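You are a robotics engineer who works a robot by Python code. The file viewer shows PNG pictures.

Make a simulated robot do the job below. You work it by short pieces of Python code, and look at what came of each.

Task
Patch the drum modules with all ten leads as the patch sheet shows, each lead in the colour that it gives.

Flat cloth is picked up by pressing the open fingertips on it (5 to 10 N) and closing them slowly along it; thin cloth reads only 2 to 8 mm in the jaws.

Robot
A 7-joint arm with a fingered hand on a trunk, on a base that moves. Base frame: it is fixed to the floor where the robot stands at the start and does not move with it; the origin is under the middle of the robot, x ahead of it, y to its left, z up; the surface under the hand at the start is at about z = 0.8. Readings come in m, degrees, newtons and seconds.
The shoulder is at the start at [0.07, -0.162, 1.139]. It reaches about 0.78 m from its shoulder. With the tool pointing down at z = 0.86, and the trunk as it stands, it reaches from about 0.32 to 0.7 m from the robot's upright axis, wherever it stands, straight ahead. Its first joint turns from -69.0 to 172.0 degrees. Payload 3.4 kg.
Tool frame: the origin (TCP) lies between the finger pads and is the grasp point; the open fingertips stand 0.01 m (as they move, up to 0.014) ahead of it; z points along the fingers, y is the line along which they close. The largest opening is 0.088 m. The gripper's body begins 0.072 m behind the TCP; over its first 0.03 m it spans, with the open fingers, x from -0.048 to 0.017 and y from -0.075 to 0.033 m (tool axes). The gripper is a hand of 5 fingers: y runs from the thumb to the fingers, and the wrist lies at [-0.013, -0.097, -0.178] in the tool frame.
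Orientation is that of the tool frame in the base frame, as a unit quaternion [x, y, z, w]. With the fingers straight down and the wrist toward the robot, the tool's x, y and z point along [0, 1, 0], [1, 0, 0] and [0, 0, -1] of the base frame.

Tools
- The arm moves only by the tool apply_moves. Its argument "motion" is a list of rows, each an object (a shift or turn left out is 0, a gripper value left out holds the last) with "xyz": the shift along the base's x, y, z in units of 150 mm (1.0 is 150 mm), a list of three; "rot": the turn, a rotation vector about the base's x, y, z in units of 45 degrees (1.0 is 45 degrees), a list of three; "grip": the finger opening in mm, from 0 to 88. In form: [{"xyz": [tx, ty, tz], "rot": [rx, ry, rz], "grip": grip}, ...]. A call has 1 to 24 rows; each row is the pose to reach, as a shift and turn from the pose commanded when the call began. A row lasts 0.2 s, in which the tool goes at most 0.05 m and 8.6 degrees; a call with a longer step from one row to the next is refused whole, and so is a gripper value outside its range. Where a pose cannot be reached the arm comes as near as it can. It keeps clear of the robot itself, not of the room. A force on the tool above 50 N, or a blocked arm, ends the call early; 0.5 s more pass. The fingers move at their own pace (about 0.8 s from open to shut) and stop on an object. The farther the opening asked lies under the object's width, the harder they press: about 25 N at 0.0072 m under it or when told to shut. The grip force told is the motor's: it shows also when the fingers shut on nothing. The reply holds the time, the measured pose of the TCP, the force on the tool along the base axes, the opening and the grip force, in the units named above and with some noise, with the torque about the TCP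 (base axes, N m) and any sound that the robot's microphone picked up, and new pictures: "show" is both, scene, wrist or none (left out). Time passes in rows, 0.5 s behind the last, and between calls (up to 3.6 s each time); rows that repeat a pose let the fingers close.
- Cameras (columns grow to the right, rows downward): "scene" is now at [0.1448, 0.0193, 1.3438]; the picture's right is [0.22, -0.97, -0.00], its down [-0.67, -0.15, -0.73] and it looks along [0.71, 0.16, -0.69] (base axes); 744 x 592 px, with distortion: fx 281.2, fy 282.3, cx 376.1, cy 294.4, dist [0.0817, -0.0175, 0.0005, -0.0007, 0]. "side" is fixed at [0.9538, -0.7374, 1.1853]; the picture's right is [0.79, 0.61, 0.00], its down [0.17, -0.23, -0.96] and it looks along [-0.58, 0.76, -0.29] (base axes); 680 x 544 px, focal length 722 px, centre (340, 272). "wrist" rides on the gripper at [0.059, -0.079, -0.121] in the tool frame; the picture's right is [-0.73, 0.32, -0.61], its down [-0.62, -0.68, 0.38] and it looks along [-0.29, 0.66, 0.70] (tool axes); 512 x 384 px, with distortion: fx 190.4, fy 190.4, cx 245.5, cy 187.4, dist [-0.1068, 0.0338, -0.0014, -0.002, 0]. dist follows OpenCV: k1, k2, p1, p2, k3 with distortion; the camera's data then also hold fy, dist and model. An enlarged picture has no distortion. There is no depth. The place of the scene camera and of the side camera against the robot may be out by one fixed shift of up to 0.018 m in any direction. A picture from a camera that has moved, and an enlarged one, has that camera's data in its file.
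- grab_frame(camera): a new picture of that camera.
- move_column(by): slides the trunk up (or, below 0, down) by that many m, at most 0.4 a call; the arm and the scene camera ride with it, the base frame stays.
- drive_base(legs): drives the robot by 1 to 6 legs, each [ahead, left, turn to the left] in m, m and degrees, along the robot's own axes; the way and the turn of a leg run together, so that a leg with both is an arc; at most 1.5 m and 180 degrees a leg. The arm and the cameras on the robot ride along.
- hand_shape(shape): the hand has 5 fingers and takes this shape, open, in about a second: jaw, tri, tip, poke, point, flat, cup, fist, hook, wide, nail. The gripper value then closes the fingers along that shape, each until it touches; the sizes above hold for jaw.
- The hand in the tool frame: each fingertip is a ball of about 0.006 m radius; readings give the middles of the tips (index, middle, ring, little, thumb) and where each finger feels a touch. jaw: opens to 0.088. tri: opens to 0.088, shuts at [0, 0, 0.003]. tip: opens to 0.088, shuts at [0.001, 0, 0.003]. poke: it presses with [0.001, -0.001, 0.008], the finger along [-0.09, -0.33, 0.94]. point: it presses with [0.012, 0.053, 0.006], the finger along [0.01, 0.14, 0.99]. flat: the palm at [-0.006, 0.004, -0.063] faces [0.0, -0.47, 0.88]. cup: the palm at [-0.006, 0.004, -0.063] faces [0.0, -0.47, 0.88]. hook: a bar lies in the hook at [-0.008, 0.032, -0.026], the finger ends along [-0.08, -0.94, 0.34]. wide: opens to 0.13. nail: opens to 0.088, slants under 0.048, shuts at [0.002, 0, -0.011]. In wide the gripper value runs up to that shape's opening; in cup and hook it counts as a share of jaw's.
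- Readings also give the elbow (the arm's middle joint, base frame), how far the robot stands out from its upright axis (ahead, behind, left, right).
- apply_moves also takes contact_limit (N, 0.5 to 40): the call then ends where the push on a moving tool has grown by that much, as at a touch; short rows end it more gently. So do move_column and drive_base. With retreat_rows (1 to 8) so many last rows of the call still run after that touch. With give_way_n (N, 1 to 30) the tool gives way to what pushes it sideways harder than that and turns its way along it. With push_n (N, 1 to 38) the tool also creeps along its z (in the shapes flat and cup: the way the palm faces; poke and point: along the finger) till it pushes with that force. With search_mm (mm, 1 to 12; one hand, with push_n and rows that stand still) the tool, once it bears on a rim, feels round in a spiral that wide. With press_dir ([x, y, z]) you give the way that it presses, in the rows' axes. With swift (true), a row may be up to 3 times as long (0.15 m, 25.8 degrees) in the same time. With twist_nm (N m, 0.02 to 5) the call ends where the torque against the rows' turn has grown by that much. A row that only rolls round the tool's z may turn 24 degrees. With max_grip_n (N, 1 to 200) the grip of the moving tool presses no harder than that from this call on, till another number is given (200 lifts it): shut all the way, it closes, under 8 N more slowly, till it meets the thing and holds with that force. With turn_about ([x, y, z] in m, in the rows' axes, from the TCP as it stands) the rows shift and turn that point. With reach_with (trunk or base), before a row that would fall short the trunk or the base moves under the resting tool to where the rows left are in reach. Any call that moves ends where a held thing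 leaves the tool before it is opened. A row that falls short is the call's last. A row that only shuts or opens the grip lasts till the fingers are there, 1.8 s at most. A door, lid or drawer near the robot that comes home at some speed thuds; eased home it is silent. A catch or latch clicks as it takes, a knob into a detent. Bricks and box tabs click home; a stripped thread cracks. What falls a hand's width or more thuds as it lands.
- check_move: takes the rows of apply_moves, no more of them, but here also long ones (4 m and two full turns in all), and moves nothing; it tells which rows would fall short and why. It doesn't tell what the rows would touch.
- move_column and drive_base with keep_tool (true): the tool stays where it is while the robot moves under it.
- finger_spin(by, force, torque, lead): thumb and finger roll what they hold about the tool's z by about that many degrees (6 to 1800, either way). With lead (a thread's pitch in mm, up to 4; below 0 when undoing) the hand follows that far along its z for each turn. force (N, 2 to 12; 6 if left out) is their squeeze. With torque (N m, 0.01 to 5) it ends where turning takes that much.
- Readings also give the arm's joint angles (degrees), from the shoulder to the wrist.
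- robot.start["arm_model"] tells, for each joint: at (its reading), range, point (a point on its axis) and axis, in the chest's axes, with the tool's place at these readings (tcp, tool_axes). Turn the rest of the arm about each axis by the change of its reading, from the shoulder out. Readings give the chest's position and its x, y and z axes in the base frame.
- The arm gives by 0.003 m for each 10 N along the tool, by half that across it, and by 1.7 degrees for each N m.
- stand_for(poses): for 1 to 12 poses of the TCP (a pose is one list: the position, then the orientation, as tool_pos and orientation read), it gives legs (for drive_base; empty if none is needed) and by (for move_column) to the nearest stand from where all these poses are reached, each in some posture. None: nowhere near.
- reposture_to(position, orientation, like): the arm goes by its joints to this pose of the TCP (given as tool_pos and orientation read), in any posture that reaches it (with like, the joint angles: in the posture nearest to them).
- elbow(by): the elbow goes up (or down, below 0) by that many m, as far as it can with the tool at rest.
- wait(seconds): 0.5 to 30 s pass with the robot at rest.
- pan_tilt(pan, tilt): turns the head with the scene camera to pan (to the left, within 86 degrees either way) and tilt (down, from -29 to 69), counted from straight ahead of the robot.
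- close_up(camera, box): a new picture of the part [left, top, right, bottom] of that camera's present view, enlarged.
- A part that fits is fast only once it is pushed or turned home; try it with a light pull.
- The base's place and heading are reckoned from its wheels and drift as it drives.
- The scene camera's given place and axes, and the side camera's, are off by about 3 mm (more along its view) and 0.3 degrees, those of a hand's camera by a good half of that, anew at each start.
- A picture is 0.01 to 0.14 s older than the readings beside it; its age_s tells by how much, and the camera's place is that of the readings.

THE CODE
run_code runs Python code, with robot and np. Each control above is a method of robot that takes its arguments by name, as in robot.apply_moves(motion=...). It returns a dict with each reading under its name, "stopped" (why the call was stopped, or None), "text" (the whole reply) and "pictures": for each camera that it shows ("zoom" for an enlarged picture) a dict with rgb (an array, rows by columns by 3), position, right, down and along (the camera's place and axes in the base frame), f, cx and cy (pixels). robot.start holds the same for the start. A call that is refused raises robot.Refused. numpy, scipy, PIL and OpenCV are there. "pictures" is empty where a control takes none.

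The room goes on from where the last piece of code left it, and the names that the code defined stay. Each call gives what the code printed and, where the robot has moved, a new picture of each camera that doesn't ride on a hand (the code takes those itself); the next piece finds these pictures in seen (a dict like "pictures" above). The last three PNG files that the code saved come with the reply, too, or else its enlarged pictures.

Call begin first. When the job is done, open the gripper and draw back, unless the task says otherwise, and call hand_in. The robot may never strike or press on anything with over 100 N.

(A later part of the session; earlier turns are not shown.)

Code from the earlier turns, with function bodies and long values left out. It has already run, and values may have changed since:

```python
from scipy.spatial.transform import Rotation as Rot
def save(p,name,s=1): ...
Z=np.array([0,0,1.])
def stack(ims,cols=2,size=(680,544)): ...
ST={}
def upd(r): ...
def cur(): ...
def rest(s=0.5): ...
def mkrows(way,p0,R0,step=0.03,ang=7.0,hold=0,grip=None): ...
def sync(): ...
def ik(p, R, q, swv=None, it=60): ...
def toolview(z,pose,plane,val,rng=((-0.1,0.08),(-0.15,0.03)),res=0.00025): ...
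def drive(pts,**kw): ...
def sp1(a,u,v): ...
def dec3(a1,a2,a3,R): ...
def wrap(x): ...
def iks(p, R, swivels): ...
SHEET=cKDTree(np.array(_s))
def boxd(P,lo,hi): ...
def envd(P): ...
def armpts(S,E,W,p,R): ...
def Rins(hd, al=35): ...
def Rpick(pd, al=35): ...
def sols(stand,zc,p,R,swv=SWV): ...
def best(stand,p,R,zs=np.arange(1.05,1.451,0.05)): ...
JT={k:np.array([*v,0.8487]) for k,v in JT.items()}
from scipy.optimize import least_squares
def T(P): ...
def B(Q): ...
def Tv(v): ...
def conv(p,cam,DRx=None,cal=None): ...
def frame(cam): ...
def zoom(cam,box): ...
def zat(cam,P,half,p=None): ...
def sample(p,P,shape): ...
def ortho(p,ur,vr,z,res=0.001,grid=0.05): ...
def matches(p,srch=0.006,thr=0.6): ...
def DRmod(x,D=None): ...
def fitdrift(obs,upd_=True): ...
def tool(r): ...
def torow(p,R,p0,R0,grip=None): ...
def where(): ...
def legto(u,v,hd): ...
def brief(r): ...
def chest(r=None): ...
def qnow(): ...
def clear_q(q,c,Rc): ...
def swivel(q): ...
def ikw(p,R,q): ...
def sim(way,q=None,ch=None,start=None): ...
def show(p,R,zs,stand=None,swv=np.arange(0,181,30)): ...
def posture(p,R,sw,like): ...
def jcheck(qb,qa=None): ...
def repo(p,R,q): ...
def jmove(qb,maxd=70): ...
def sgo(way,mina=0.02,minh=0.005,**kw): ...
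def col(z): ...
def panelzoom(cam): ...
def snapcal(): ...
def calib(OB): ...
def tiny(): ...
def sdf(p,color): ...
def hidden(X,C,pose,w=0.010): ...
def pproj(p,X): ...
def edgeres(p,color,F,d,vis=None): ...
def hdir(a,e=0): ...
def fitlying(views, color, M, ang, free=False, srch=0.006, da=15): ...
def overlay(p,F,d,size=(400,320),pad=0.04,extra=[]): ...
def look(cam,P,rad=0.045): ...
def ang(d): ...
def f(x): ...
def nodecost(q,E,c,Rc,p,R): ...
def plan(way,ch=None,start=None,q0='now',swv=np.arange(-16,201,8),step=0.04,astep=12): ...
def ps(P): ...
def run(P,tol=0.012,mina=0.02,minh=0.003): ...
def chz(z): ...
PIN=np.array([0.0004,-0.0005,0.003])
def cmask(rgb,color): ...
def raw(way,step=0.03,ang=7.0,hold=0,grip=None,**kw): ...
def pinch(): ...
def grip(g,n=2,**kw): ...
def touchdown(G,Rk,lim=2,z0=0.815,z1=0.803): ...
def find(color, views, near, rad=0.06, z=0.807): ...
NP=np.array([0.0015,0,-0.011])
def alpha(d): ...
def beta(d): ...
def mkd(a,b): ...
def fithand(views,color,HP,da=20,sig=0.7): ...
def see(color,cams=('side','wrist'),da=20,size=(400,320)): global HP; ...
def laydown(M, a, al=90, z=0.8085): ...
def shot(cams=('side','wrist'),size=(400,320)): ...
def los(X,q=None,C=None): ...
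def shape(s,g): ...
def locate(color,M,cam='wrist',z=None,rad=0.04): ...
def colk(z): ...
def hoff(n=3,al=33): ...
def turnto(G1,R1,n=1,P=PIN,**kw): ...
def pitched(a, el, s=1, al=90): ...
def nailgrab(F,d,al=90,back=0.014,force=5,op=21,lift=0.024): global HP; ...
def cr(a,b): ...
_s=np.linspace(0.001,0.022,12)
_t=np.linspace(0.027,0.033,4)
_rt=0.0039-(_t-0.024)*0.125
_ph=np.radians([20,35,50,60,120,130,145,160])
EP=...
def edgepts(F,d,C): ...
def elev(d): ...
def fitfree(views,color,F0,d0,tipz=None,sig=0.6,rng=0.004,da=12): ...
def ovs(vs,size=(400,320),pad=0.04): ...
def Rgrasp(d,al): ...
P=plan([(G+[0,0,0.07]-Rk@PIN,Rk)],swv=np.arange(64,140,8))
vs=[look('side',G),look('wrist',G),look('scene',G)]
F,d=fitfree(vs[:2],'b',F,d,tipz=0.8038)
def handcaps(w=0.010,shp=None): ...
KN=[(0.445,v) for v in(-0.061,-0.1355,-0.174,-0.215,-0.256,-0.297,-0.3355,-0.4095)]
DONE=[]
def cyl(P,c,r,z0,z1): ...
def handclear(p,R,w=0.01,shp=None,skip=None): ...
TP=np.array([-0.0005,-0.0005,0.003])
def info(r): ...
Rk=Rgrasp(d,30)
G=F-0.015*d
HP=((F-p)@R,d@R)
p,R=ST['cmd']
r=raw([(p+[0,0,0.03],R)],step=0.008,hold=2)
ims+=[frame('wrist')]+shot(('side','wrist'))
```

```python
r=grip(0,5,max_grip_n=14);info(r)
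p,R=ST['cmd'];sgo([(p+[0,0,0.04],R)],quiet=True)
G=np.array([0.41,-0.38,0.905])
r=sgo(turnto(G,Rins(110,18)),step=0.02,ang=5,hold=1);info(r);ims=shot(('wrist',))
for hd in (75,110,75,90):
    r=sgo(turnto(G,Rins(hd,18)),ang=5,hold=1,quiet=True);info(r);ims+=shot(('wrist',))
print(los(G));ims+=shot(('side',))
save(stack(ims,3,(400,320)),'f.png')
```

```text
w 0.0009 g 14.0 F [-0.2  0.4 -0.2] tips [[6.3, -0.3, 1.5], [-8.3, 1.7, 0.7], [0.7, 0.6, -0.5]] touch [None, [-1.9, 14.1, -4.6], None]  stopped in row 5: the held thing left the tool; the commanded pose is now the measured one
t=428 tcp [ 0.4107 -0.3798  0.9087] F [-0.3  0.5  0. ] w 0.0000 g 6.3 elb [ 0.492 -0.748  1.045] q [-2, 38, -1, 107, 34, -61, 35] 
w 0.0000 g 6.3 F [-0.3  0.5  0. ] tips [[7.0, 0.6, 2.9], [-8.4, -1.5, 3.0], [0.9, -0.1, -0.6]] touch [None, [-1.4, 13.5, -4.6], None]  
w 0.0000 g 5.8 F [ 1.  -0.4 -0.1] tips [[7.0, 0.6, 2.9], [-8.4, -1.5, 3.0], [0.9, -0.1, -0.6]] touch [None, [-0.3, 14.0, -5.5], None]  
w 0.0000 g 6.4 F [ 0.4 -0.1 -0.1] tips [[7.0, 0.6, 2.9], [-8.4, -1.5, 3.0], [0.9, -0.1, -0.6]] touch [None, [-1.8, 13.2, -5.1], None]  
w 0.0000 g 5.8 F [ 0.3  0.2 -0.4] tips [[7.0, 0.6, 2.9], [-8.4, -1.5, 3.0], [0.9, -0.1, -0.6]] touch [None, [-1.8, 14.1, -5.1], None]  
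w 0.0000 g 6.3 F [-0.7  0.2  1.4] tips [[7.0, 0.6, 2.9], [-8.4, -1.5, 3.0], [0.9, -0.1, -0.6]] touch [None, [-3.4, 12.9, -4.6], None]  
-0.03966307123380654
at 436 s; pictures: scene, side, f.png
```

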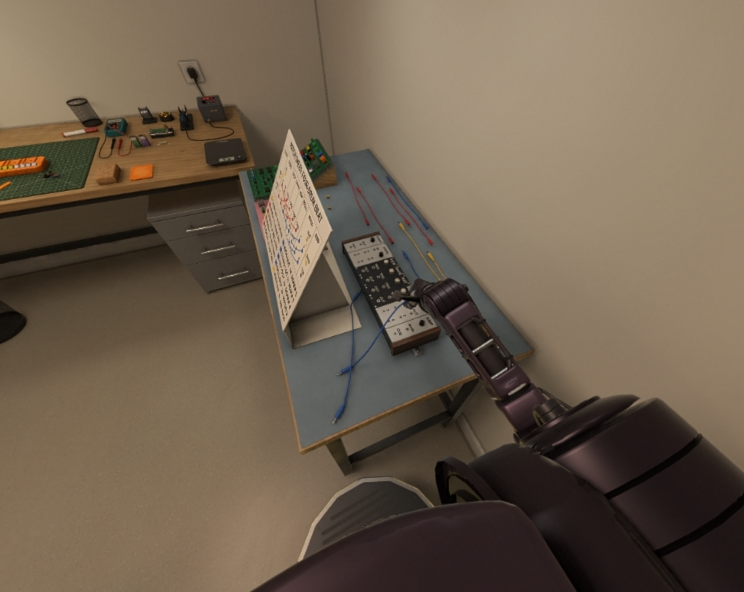

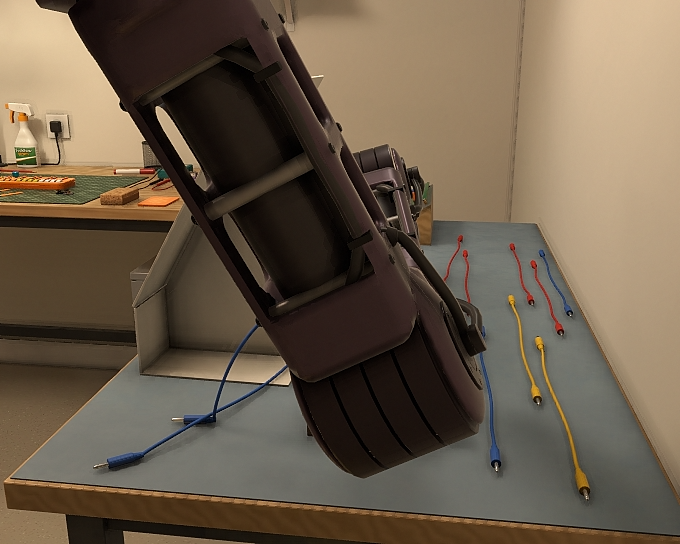

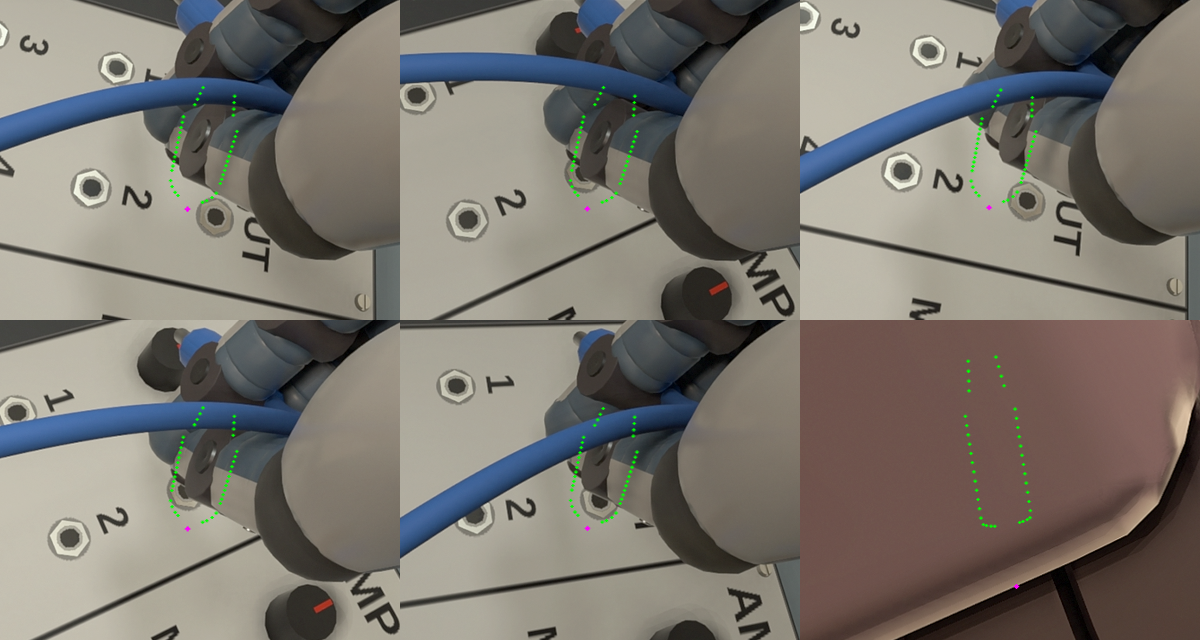

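```python
def raw(way,step=0.03,ang=7.0,hold=0,grip=None,**kw):
    p0,R0=ST['cmd'];rows=mkrows(way,p0,R0,step,ang,hold);assert len(rows)<=24,len(rows)
    r=upd(robot.apply_moves(motion=[torow(p,R,p0,R0,grip) for p,R in rows],**kw))
    if r['stopped'] or kw.get('push_n'): sync()
    else: ST['cmd']=rows[-1]
    if r['stopped'] and 'left the tool' in r['stopped']: info(r);raise RuntimeError('held thing left')
    return r
colk(1.36)
sgo([(np.array([0.42,-0.47,0.91]),Rpick(0,90)),(np.array([0.42,-0.51,0.85]),Rpick(0,90))],step=0.02,ang=5)
r=upd(robot.elbow(by=0.05));sync()
save(stack([look('side',pinch(),0.06),look('wrist',pinch(),0.06),look('scene',pinch(),0.06)],3,(500,400)),'f.png')
```

```text
t=441 tcp [ 0.4186 -0.5101  0.8505] F [ 1.  -0.4 -0. ] w 0.0000 g 6.8 elb [ 0.496 -0.841  1.125] q [-24, 39, -9, 105, 14, -40, 31]
at 443 s; pictures: scene, side, f.png
```

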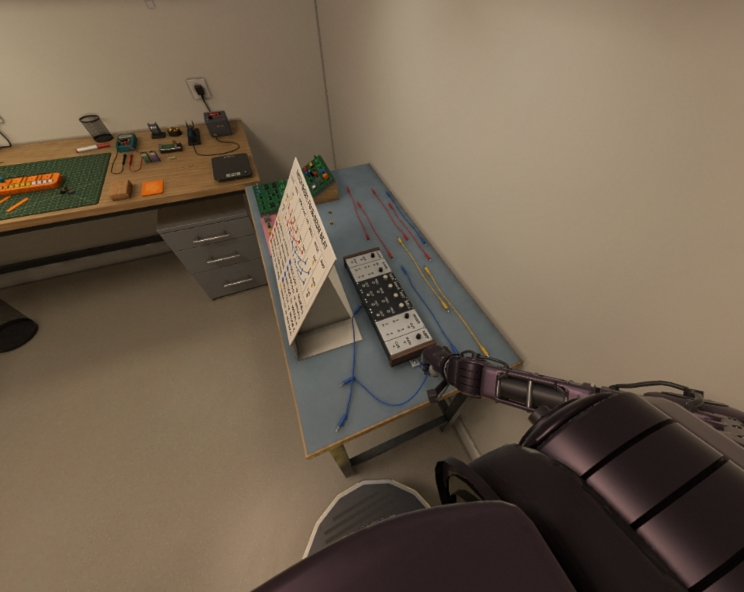

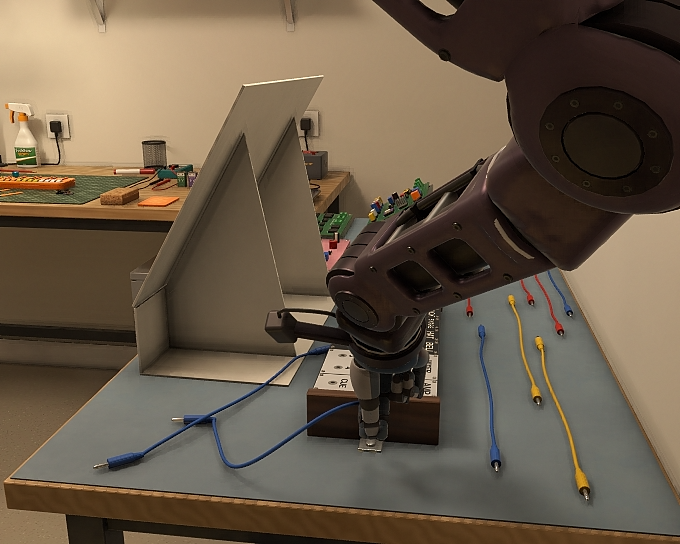

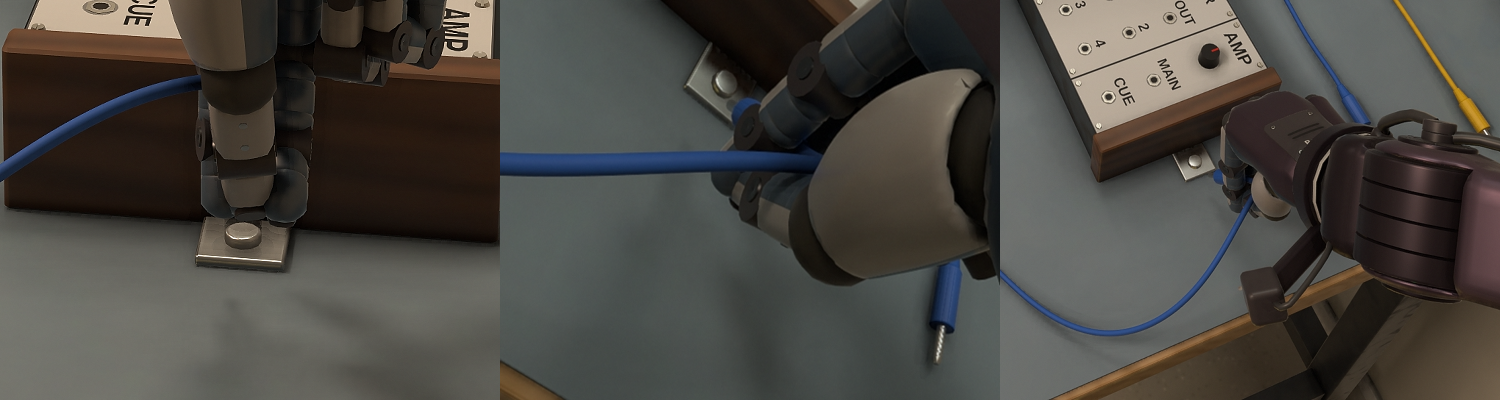

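```python
sgo([(np.array([0.40,-0.525,0.835]),Rpick(-15,90))],step=0.02,ang=5)
r=grip(40,5);info(r)
ims=[look('wrist',pinch(),0.07)]
p,R=ST['cmd'];r=raw([(p+[0,0,0.04],R)],step=0.01,hold=1);info(r)
ims+=[look('wrist',pinch(),0.07),look('side',pinch(),0.08)]
save(stack(ims,3,(500,400)),'f.png')
```

```text
t=444 tcp [ 0.4003 -0.5235  0.8355] F [-0.5  0.1 -1.1] w 0.0000 g 6.5 elb [ 0.51  -0.818  1.133] q [-19, 44, -27, 106, -9, -49, 71] 
w 0.0399 g 0.1 F [ 0.6 -0.1 -0.6] tips [[8.5, 25.0, 2.8], [-5.9, 26.0, 3.4], [-0.3, -26.8, 3.1]] touch [None, None, None]  
w 0.0399 g 0.0 F [-0.1  0.2 -0.3] tips [[8.5, 25.0, 2.8], [-5.9, 26.0, 3.4], [-0.3, -26.8, 3.1]] touch [None, None, None]
at 447 s; pictures: scene, side, f.png
```

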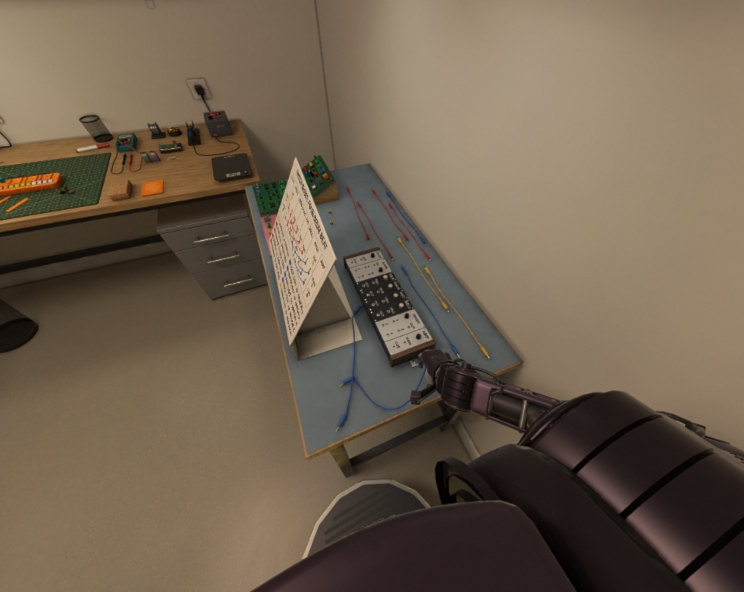

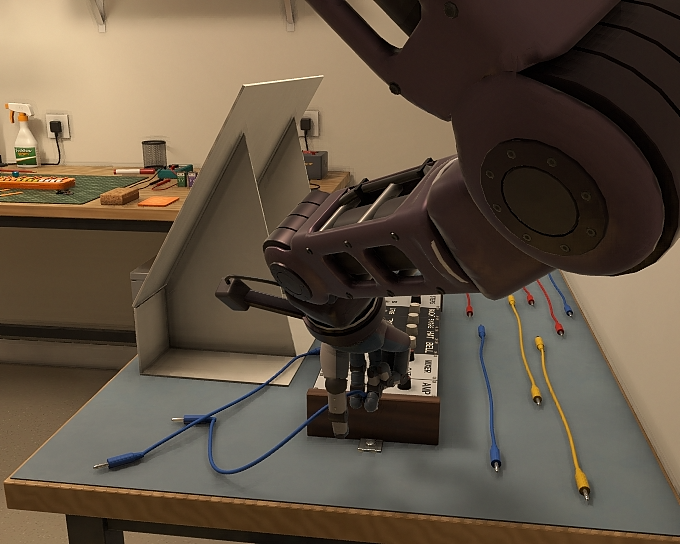

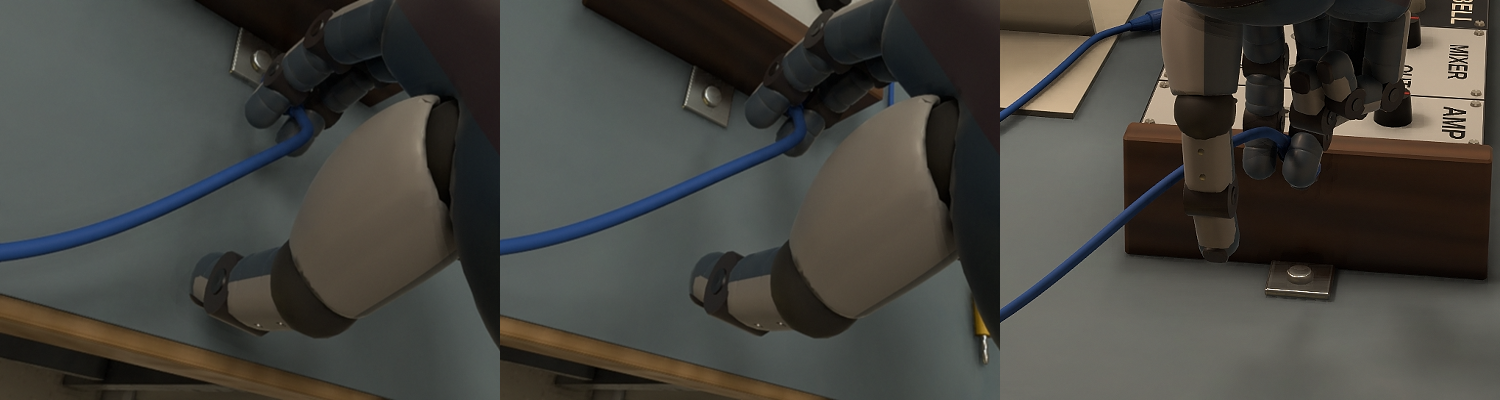

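```python
sgo([(np.array([0.30,-0.50,0.85]),Rpick(15,90)),(np.array([0.29,-0.495,0.83]),Rpick(15,90))],step=0.02,ang=5)
r=upd(robot.hand_shape(shape='flat'));info(r);sync()
ims=[frame('wrist'),look('side',pinch()+[0,0.03,0],0.09)]
save(stack(ims,2,(600,480)),'f.png')
```

```text
t=450 tcp [ 0.2912 -0.4949  0.8306] F [-0.1  0.5  0.2] w 0.0400 g 0.0 elb [ 0.494 -0.761  1.116] q [-2, 42, -45, 103, -1, -42, 48] 
w 0.0804 g 0.1 F [ 0.4 -0.6  0.5] tips [[10.5, 79.2, -18.6], [40.0, 44.6, -38.9]] touch [None, None]
at 451 s; pictures: scene, side, f.png
```

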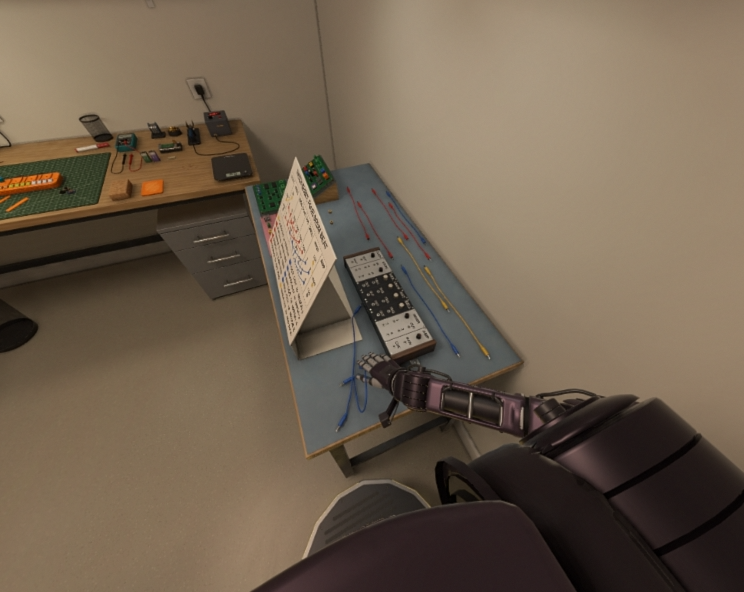

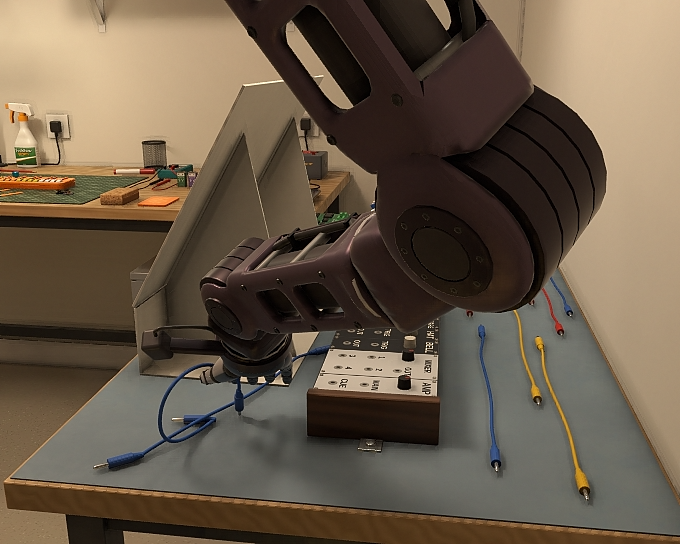

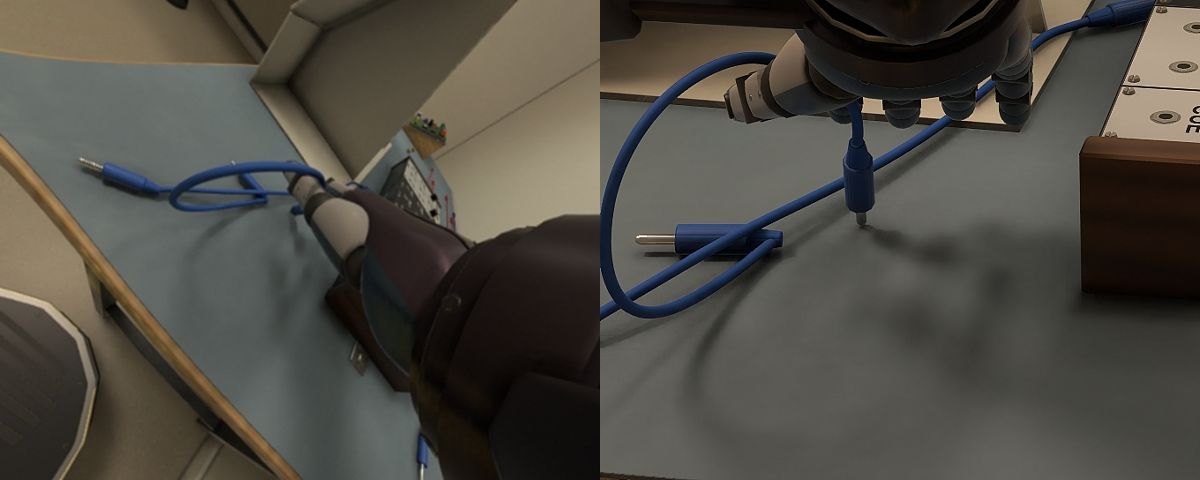

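```python
colk(1.42)
p,R=ST['cmd']
Rn=Rot.from_rotvec(R[:,0]*np.radians(20)).as_matrix()@R
print((Rn@[0,1,0]).round(2))
if (Rn@[0,1,0])[2]>0: Rn=Rot.from_rotvec(-R[:,0]*np.radians(20)).as_matrix()@R
sgo([(p+[0.02,-0.04,0.012],Rn),(p+[0.04,-0.09,0.018],Rn)],step=0.012,ang=4)
ims=[frame('wrist'),look('side',[0.26,-0.45,0.83],0.1)]
save(stack(ims,2,(600,480)),'f.png')
```

```text
[-0.25  0.91 -0.34]
t=457 tcp [ 0.3316 -0.5851  0.8491] F [ 0.2 -0.1  0.3] w 0.0804 g 0.0 elb [ 0.514 -0.759  1.193] q [-1, 47, -54, 100, 14, -49, 45]
at 457 s; pictures: scene, side, f.png
```

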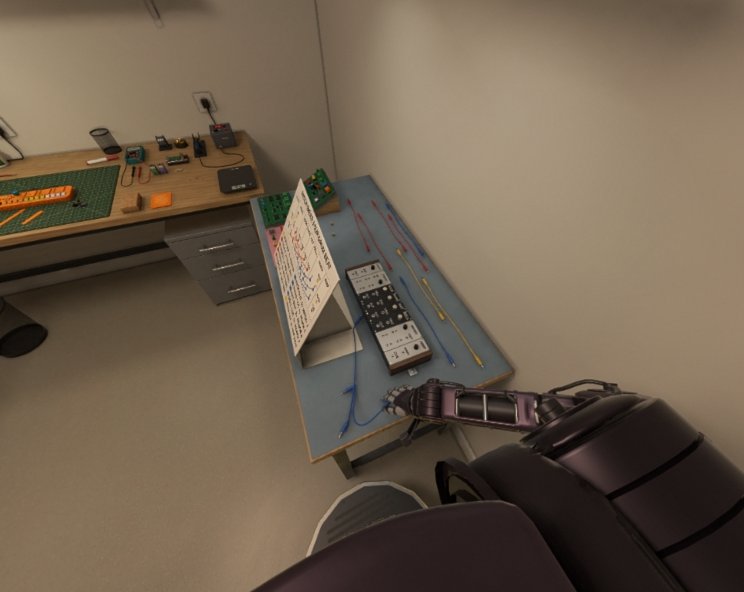

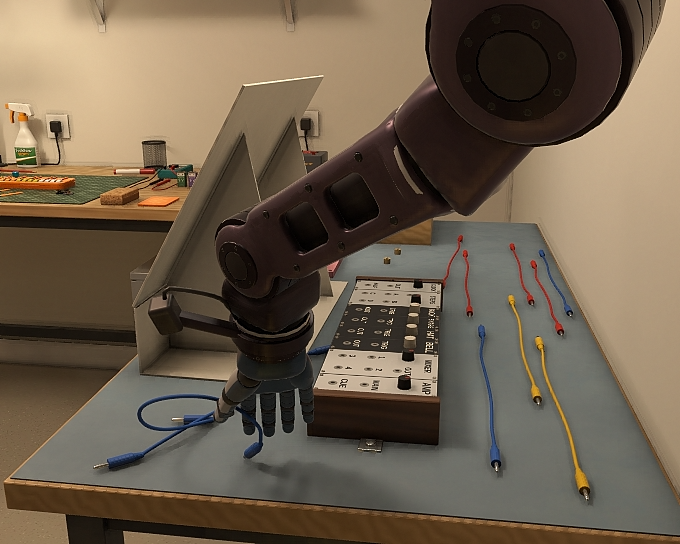

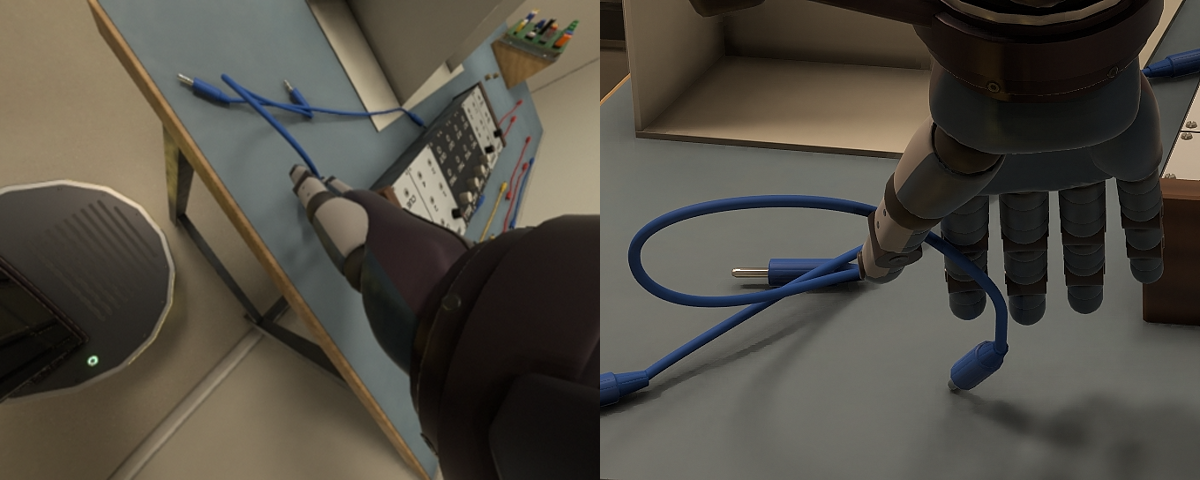

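```python
p,R=ST['cmd'];tip=np.array([0.04,0.045,-0.039]);G=p+R@tip
Rn=Rot.from_rotvec(R[:,0]*np.radians(-20)).as_matrix()@R
if (Rn@[0,1,0])[2]>(R@[0,1,0])[2]: Rn=Rot.from_rotvec(R[:,0]*np.radians(20)).as_matrix()@R
W=[(G+[0.005,-0.012,0.012]-Rn@tip,Rn),(G+[0.005,-0.012,0.04]-Rn@tip,Rn)]
print(G,[(W[0][0]+Rn@np.array(k)).round(3) for k in [(0,0.09,-0.015),(-0.045,0.07,-0.03)]],sim(W))
sgo(W,step=0.012,ang=4)
ims=[frame('wrist'),look('side',[0.26,-0.47,0.84],0.1)]
save(stack(ims,2,(600,480)),'f.png')
```

```text
[ 0.2771 -0.5426  0.8703] [array([ 0.315, -0.525,  0.835]), array([ 0.36 , -0.519,  0.859])] {'q': array([ 10.,  50., -57., 108.,  38., -73.,  38.]), 'arm': 0.121, 'hand': 0.091, 'marg': 8, 'err': 0.0, 'jump': 9, 'sw': 79}
t=460 tcp [ 0.3371 -0.6009  0.9093] F [ 0.1  0.2 -1. ] w 0.0804 g 0.0 elb [ 0.525 -0.711  1.215] q [11, 51, -58, 108, 38, -73, 40]
at 460 s; pictures: scene, side, f.png
```

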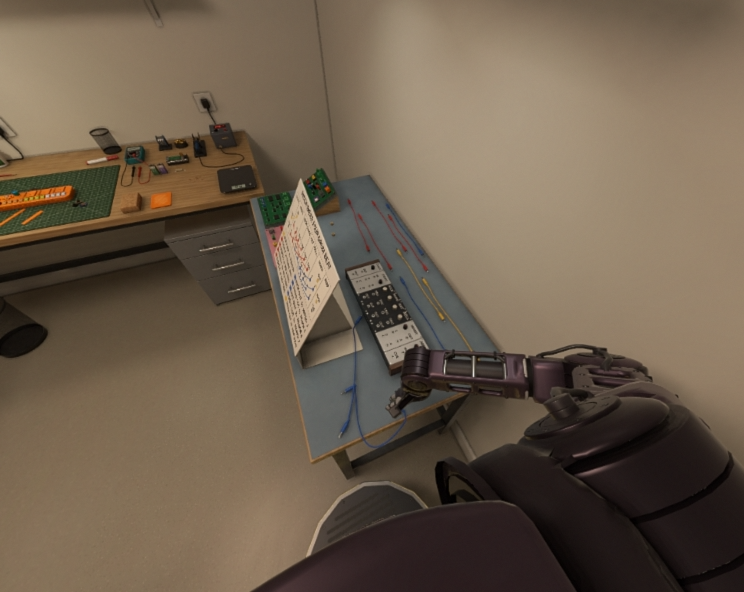

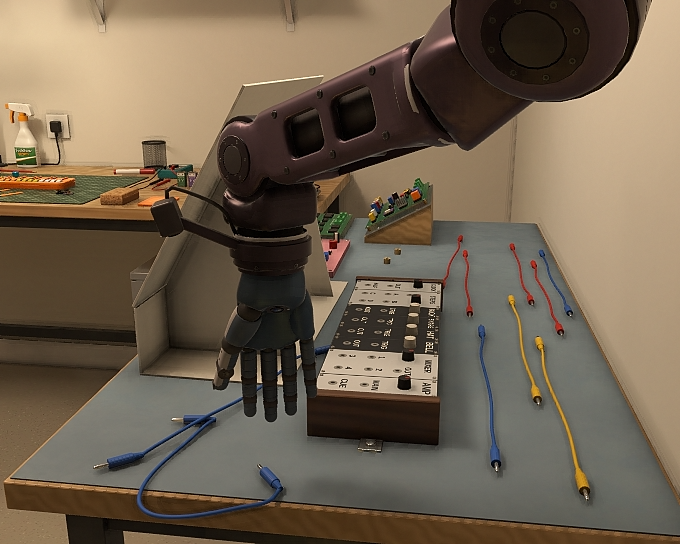

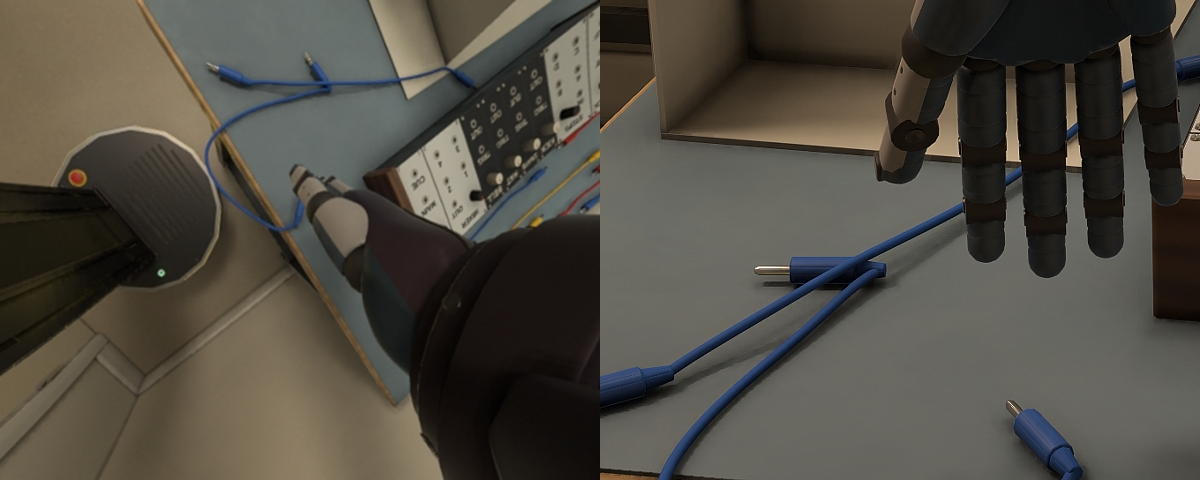

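```python
sgo([(np.array([0.36,-0.54,0.92]),Rpick(20,90))],step=0.02,ang=6)
shape('nail',21)
F,d,e,v=locate('b',[0.33,-0.535,0.807],'scene') if False else locate('b',[0.33,-0.535,0.807])
save(overlay(v,F,d),'f.png');M=F-0.012*d
for al in (80,-80,100):
    Rk=Rpick(ang(d),al);print(al,ps(plan([(M+[0,0,0.07]-Rk@NP,Rk),(M-Rk@NP,Rk)])))
```

```text
t=463 tcp [ 0.3609 -0.5418  0.9209] F [ 0.3  0.2 -0.9] w 0.0804 g 0.1 elb [ 0.561 -0.78   1.247] q [-11, 59, -44, 112, -1, -33, 55] 
plug mid [ 0.3227 -0.5359  0.807 ] ang 121.7 err 0.00
80 {'ok': True, 'cost': 4.4, 'arm': 0.074, 'hand': 0.038, 'self': 0.12, 'marg': 30, 'jump': 21, 'q0': array([  3.,  64., -63., 108.,  -6., -25.,  59.]), 'q1': array([  40.,   35., -111.,   50.,  -30.,   39.,   27.])}
-80 {'ok': True, 'cost': 2.2, 'arm': 0.108, 'hand': 0.034, 'self': 0.049, 'marg': 12, 'jump': 11, 'q0': array([-18.,  51., -34., 111.,  -5., -39.,  58.]), 'q1': array([-13.,  12., -25.,  77., -38., -57., 112.])}
100 {'ok': True, 'cost': 6.8, 'arm': 0.074, 'hand': 0.03, 'self': 0.09, 'marg': 17, 'jump': 25, 'q0': array([  6.,  65., -65., 108.,   1., -24.,  55.]), 'q1': array([  41.,   21., -116.,   29.,  -36.,   59.,   45.])}
at 466 s; pictures: scene, side, f.png
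```

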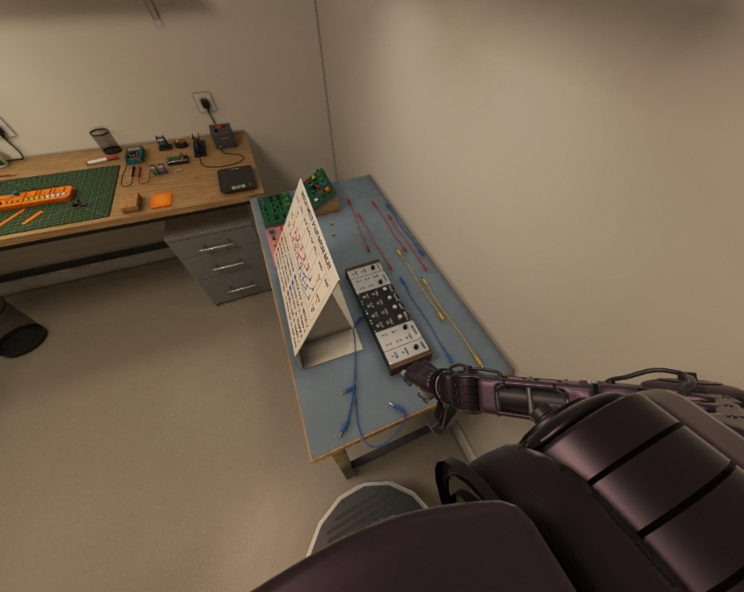

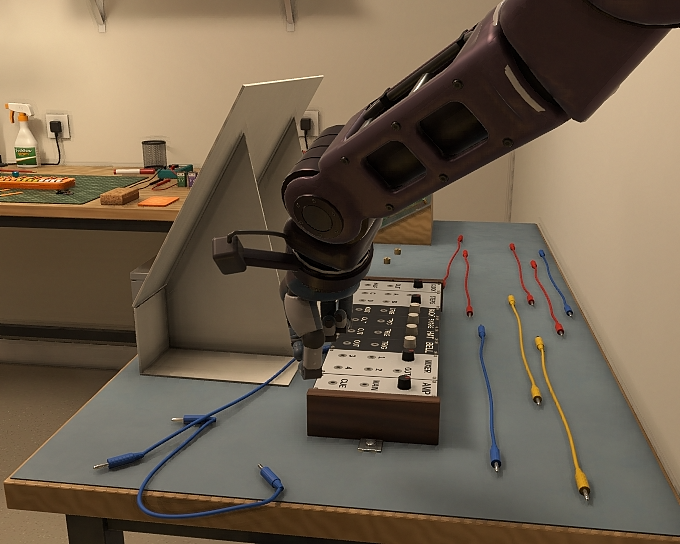

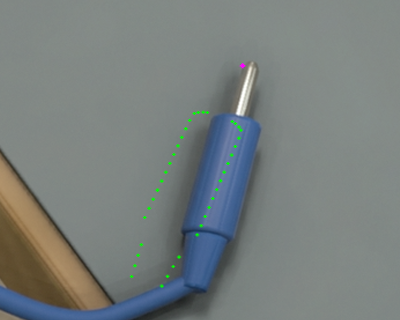

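```python
def hidden(X,C,pose,w=0.010):
    P,r=handcaps(w);P=P@pose[1].T+pose[0];k=np.linalg.norm(P-C,axis=1)>r+0.002;P,r=P[k],r[k]
    v=X-C;L=np.linalg.norm(v,axis=1);v=v/L[:,None]
    t=v@(P-C).T;d2=((P-C)**2).sum(1)[None]-t*t
    return ((d2<(r[None]+0.0007)**2)&(t<L[:,None]+0.001)&(t>0)).any(1)
F,d,e,v=locate('b',[0.33,-0.535,0.807]);M=F-0.012*d
Rk=Rpick(ang(d),85)
P=plan([(M+[0,0,0.07]-Rk@NP,Rk)]);print(ps(P));run(P);rest()
F,d,e,v=locate('b',M);save(overlay(v,F,d),'f.png')
Rk=Rpick(ang(d),85);M=F-0.012*d;print(handclear(M+[0,0,0.003]-Rk@NP,Rk,0.021))
print(sim([(M-Rk@NP,Rk),(M+[0,0,0.03]-Rk@NP,Rk),(np.array([0.42,-0.52,0.85]),Rpick(40,85)),(np.array([0.53,-0.525,0.85]),Rpick(-5,85))]))
```

```text
plug mid [ 0.3262 -0.5313  0.807 ] ang 129.8 err 0.22
{'ok': True, 'cost': 6.0, 'arm': 0.091, 'hand': 0.09, 'self': 0.14, 'marg': 23, 'jump': 29, 'q0': array([-14.,  56., -36., 108.,  17., -26.,  26.]), 'q1': array([  31.,   45.,  -77.,   71.,  102.,  -58., -123.])}
t=472 tcp [ 0.3243 -0.5295  0.8657] F [ 0.1  0.2 -0.4] w 0.0217 g 0.0 elb [ 0.496 -0.643  1.217] q [29, 45, -73, 72, 100, -60, -122] 
plug mid [ 0.3246 -0.5341  0.807 ] ang 130.2 err 0.22
[(0.7, 'mat', [2, 14, -10]), (43.3, 'cheek', [-12, -30, -100]), (47.7, 'case', [-12, -30, -100])]
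{'q': array([ 12.,  64., -78.,  80., 148.,  27., -61.]), 'arm': 0.076, 'hand': 0.038, 'marg': 16, 'err': 0.0, 'jump': 11, 'sw': 136}
at 472 s; pictures: scene, side, f.png
```

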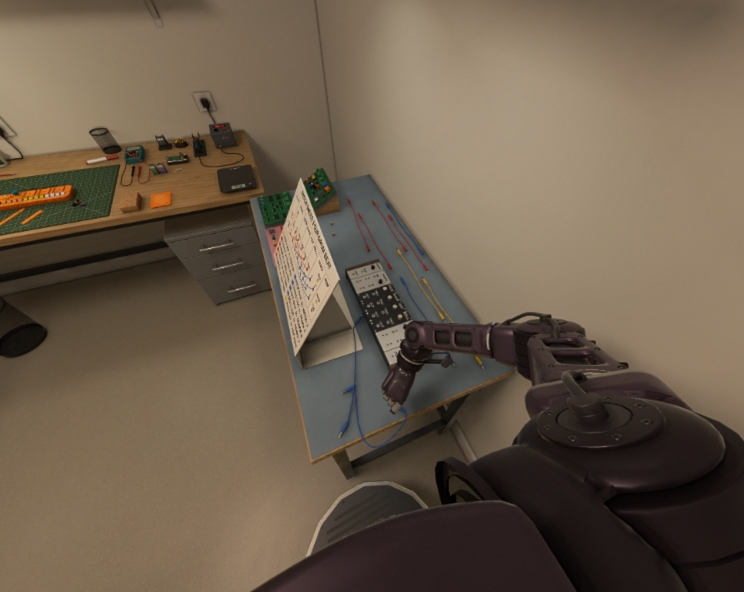

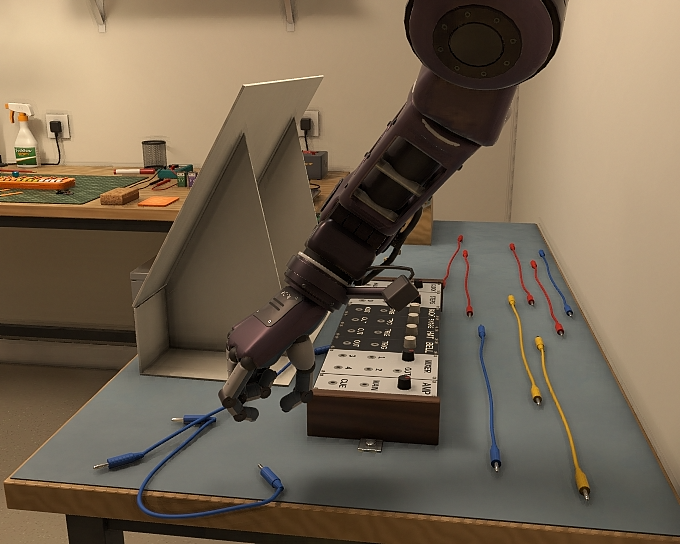

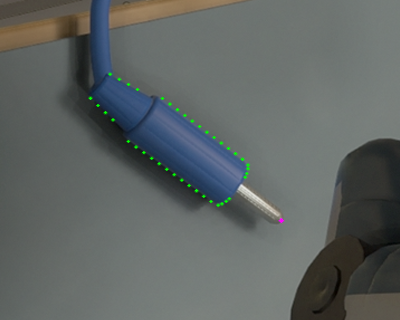

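```python
r=nailgrab(F,d,al=85,back=0.013)
r=sgo(turnto([0.42,-0.52,0.85],Rpick(40,85),P=NP),step=0.02,ang=5,quiet=True);info(r)
r=sgo(turnto([0.56,-0.527,0.84],Rpick(-5,85),P=NP),step=0.02,ang=5);info(r)
ims=shot(('wrist',))
laydown((0.545,-0.527),-5,85)
ims.append(zat('scene',[0.35,-0.48,0.807],85))
save(stack(ims,2,(600,480)),'f.png')
```

```text
touch [ 0.327  -0.5348  0.8091] True
w 0.0038 g 5.3 F [ 0.4 -0.5 -0. ] tips [[2.7, 5.0, -10.1], [2.6, -13.5, -10.2]] touch [[3.6, 0.9, -9.9], [2.5, -8.8, -9.7]]  
w 0.0038 g 5.2 F [0.3 0.2 0.2] tips [[2.7, 5.0, -10.1], [2.6, -13.5, -12.1]] touch [[2.8, 1.0, -9.9], [2.0, -8.7, -11.3]]  
t=488 tcp [ 0.563  -0.5277  0.8286] F [-0.3 -0.2  0.9] w 0.0031 g 5.3 elb [ 0.552 -0.745  1.242] q [2, 59, -61, 68, 140, 17, -61] 
w 0.0031 g 5.3 F [-0.3 -0.2  0.9] tips [[3.9, 5.2, -10.3], [0.7, -12.3, -11.4]] touch [[2.3, 1.0, -8.9], [0.9, -8.5, -10.0]]  
t=494 tcp [ 0.5487 -0.5282  0.8492] F [ 0.1 -0.2  0.3] w 0.0225 g 0.0 elb [ 0.565 -0.739  1.263] q [5, 64, -67, 78, 149, 23, -66]
at 495 s; pictures: scene, side, f.png
```

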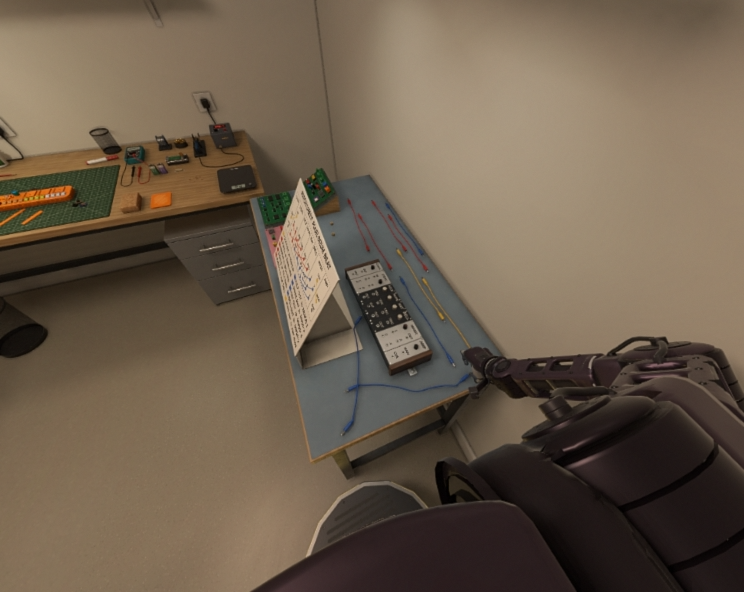

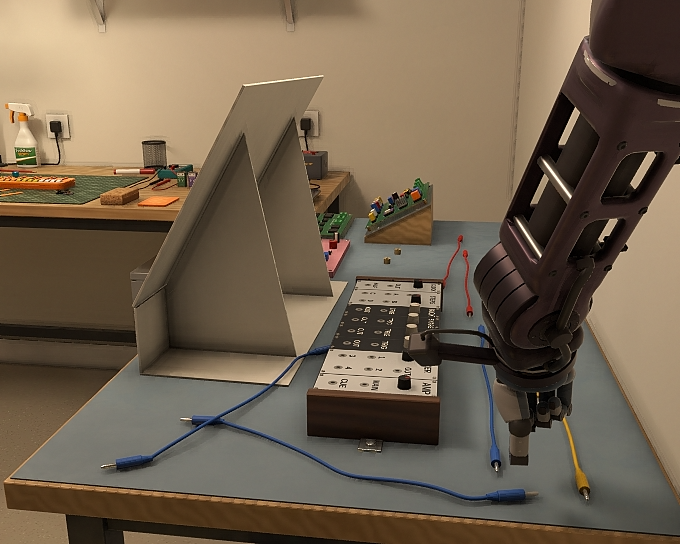

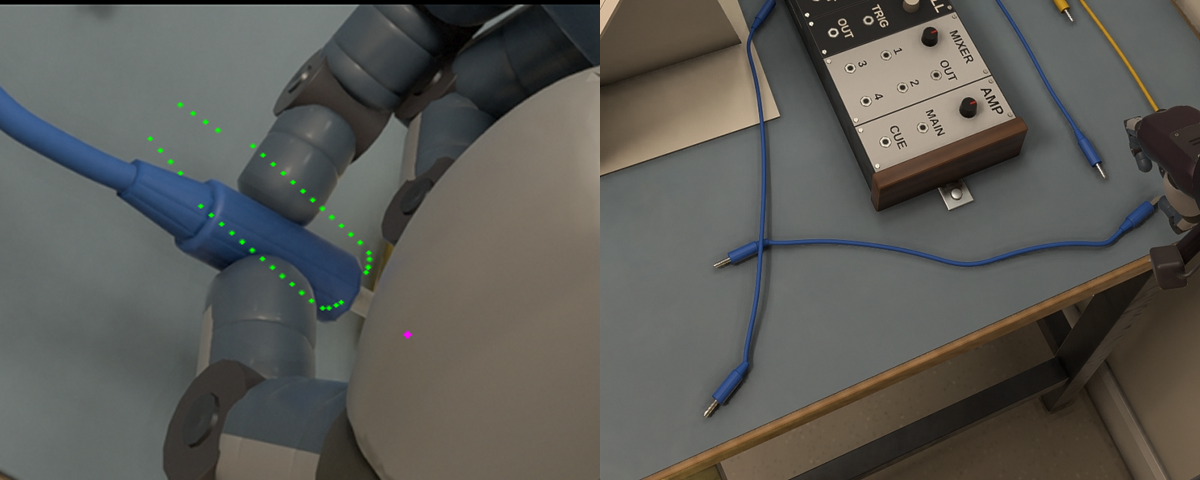

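```python
def tipgrab(color,M,al=33,back=0.015,force=7):
    global HP
    F,d,e,v=locate(color,M);G=F-back*d;Rk=Rpick(ang(d),al)
    r=touchdown(G,Rk,lim=1.5,z0=G[2]+0.008,z1=G[2]-0.004)
    p,R=ST['cmd'];r=raw([(p+[0,0,0.0004],R)],hold=1)
    r=grip(0,8,max_grip_n=force);p,R=cur();HP=((F-p)@R,d@R)
    p0,R0=ST['cmd'];r=raw([(p0+[0,0,0.03],R0)],step=0.008,hold=1);info(r);return r
p,R=ST['cmd'];sgo([(p+[0,0,0.04],R)],quiet=True);shape('tip',22);colk(1.35)
F,d,e,v=locate('b',[0.545,-0.527,0.807]);M=F-0.012*d;Rk=Rpick(ang(d),33)
P=plan([(M+[0,0,0.11],Rpick(ang(d),60)),(M+[0,0,0.10],Rk),(M+[0,0,0.06],Rk)]);print(ps(P));run(P,tol=0.03);rest()
tipgrab('b',M);hoff()
p0,R0=ST['cmd'];sgo([(p0+[-0.02,0,0.03],R0)],quiet=True)
pd=ang(d);R1=Rins(pd+180-41,33)
print(sim(turnto([0.47,-0.52,0.875],R1)))
```

```text
plug mid [ 0.5445 -0.5274  0.807 ] ang 15.4 err 0.16
{'ok': True, 'cost': 7.8, 'arm': 0.038, 'hand': 0.079, 'self': 0.148, 'marg': 1, 'jump': 18, 'q0': array([  3.,  84., -64., 108., 163.,  36., -85.]), 'q1': array([ -22.,   52.,  -33.,   99.,  132.,   60., -129.])}
t=503 tcp [ 0.5448 -0.5289  0.8674] F [ 0.8 -0.7 -0.7] w 0.0226 g 0.1 elb [ 0.538 -0.82   1.15 ] q [-22, 52, -33, 100, 132, 60, -129] 
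plug mid [ 0.5453 -0.5298  0.807 ] ang 15.6 err 0.23
touch at [ 0.5413 -0.5305  0.808 ] [0.5 0.4 1.1] True
w 0.0049 g 3.3 F [ 0.1 -0.  -1.2] tips [[1.1, 10.0, 4.8], [0.1, -7.7, 2.7]] touch [[1.3, 6.1, 4.2], [1.0, -3.2, 3.2]]  
t=513 touch h [3.1 2.1] tips h [3.5 1.6] w 0.0049 g 3.0
{'q': array([  2.,  71., -52.,  75., 163., -34., -75.]), 'arm': 0.044, 'hand': 0.07, 'marg': 0, 'err': 0.0, 'jump': 13, 'sw': 124}
at 514 s; pictures: scene, side, 659_zoom.png, 664_zoom.png
```

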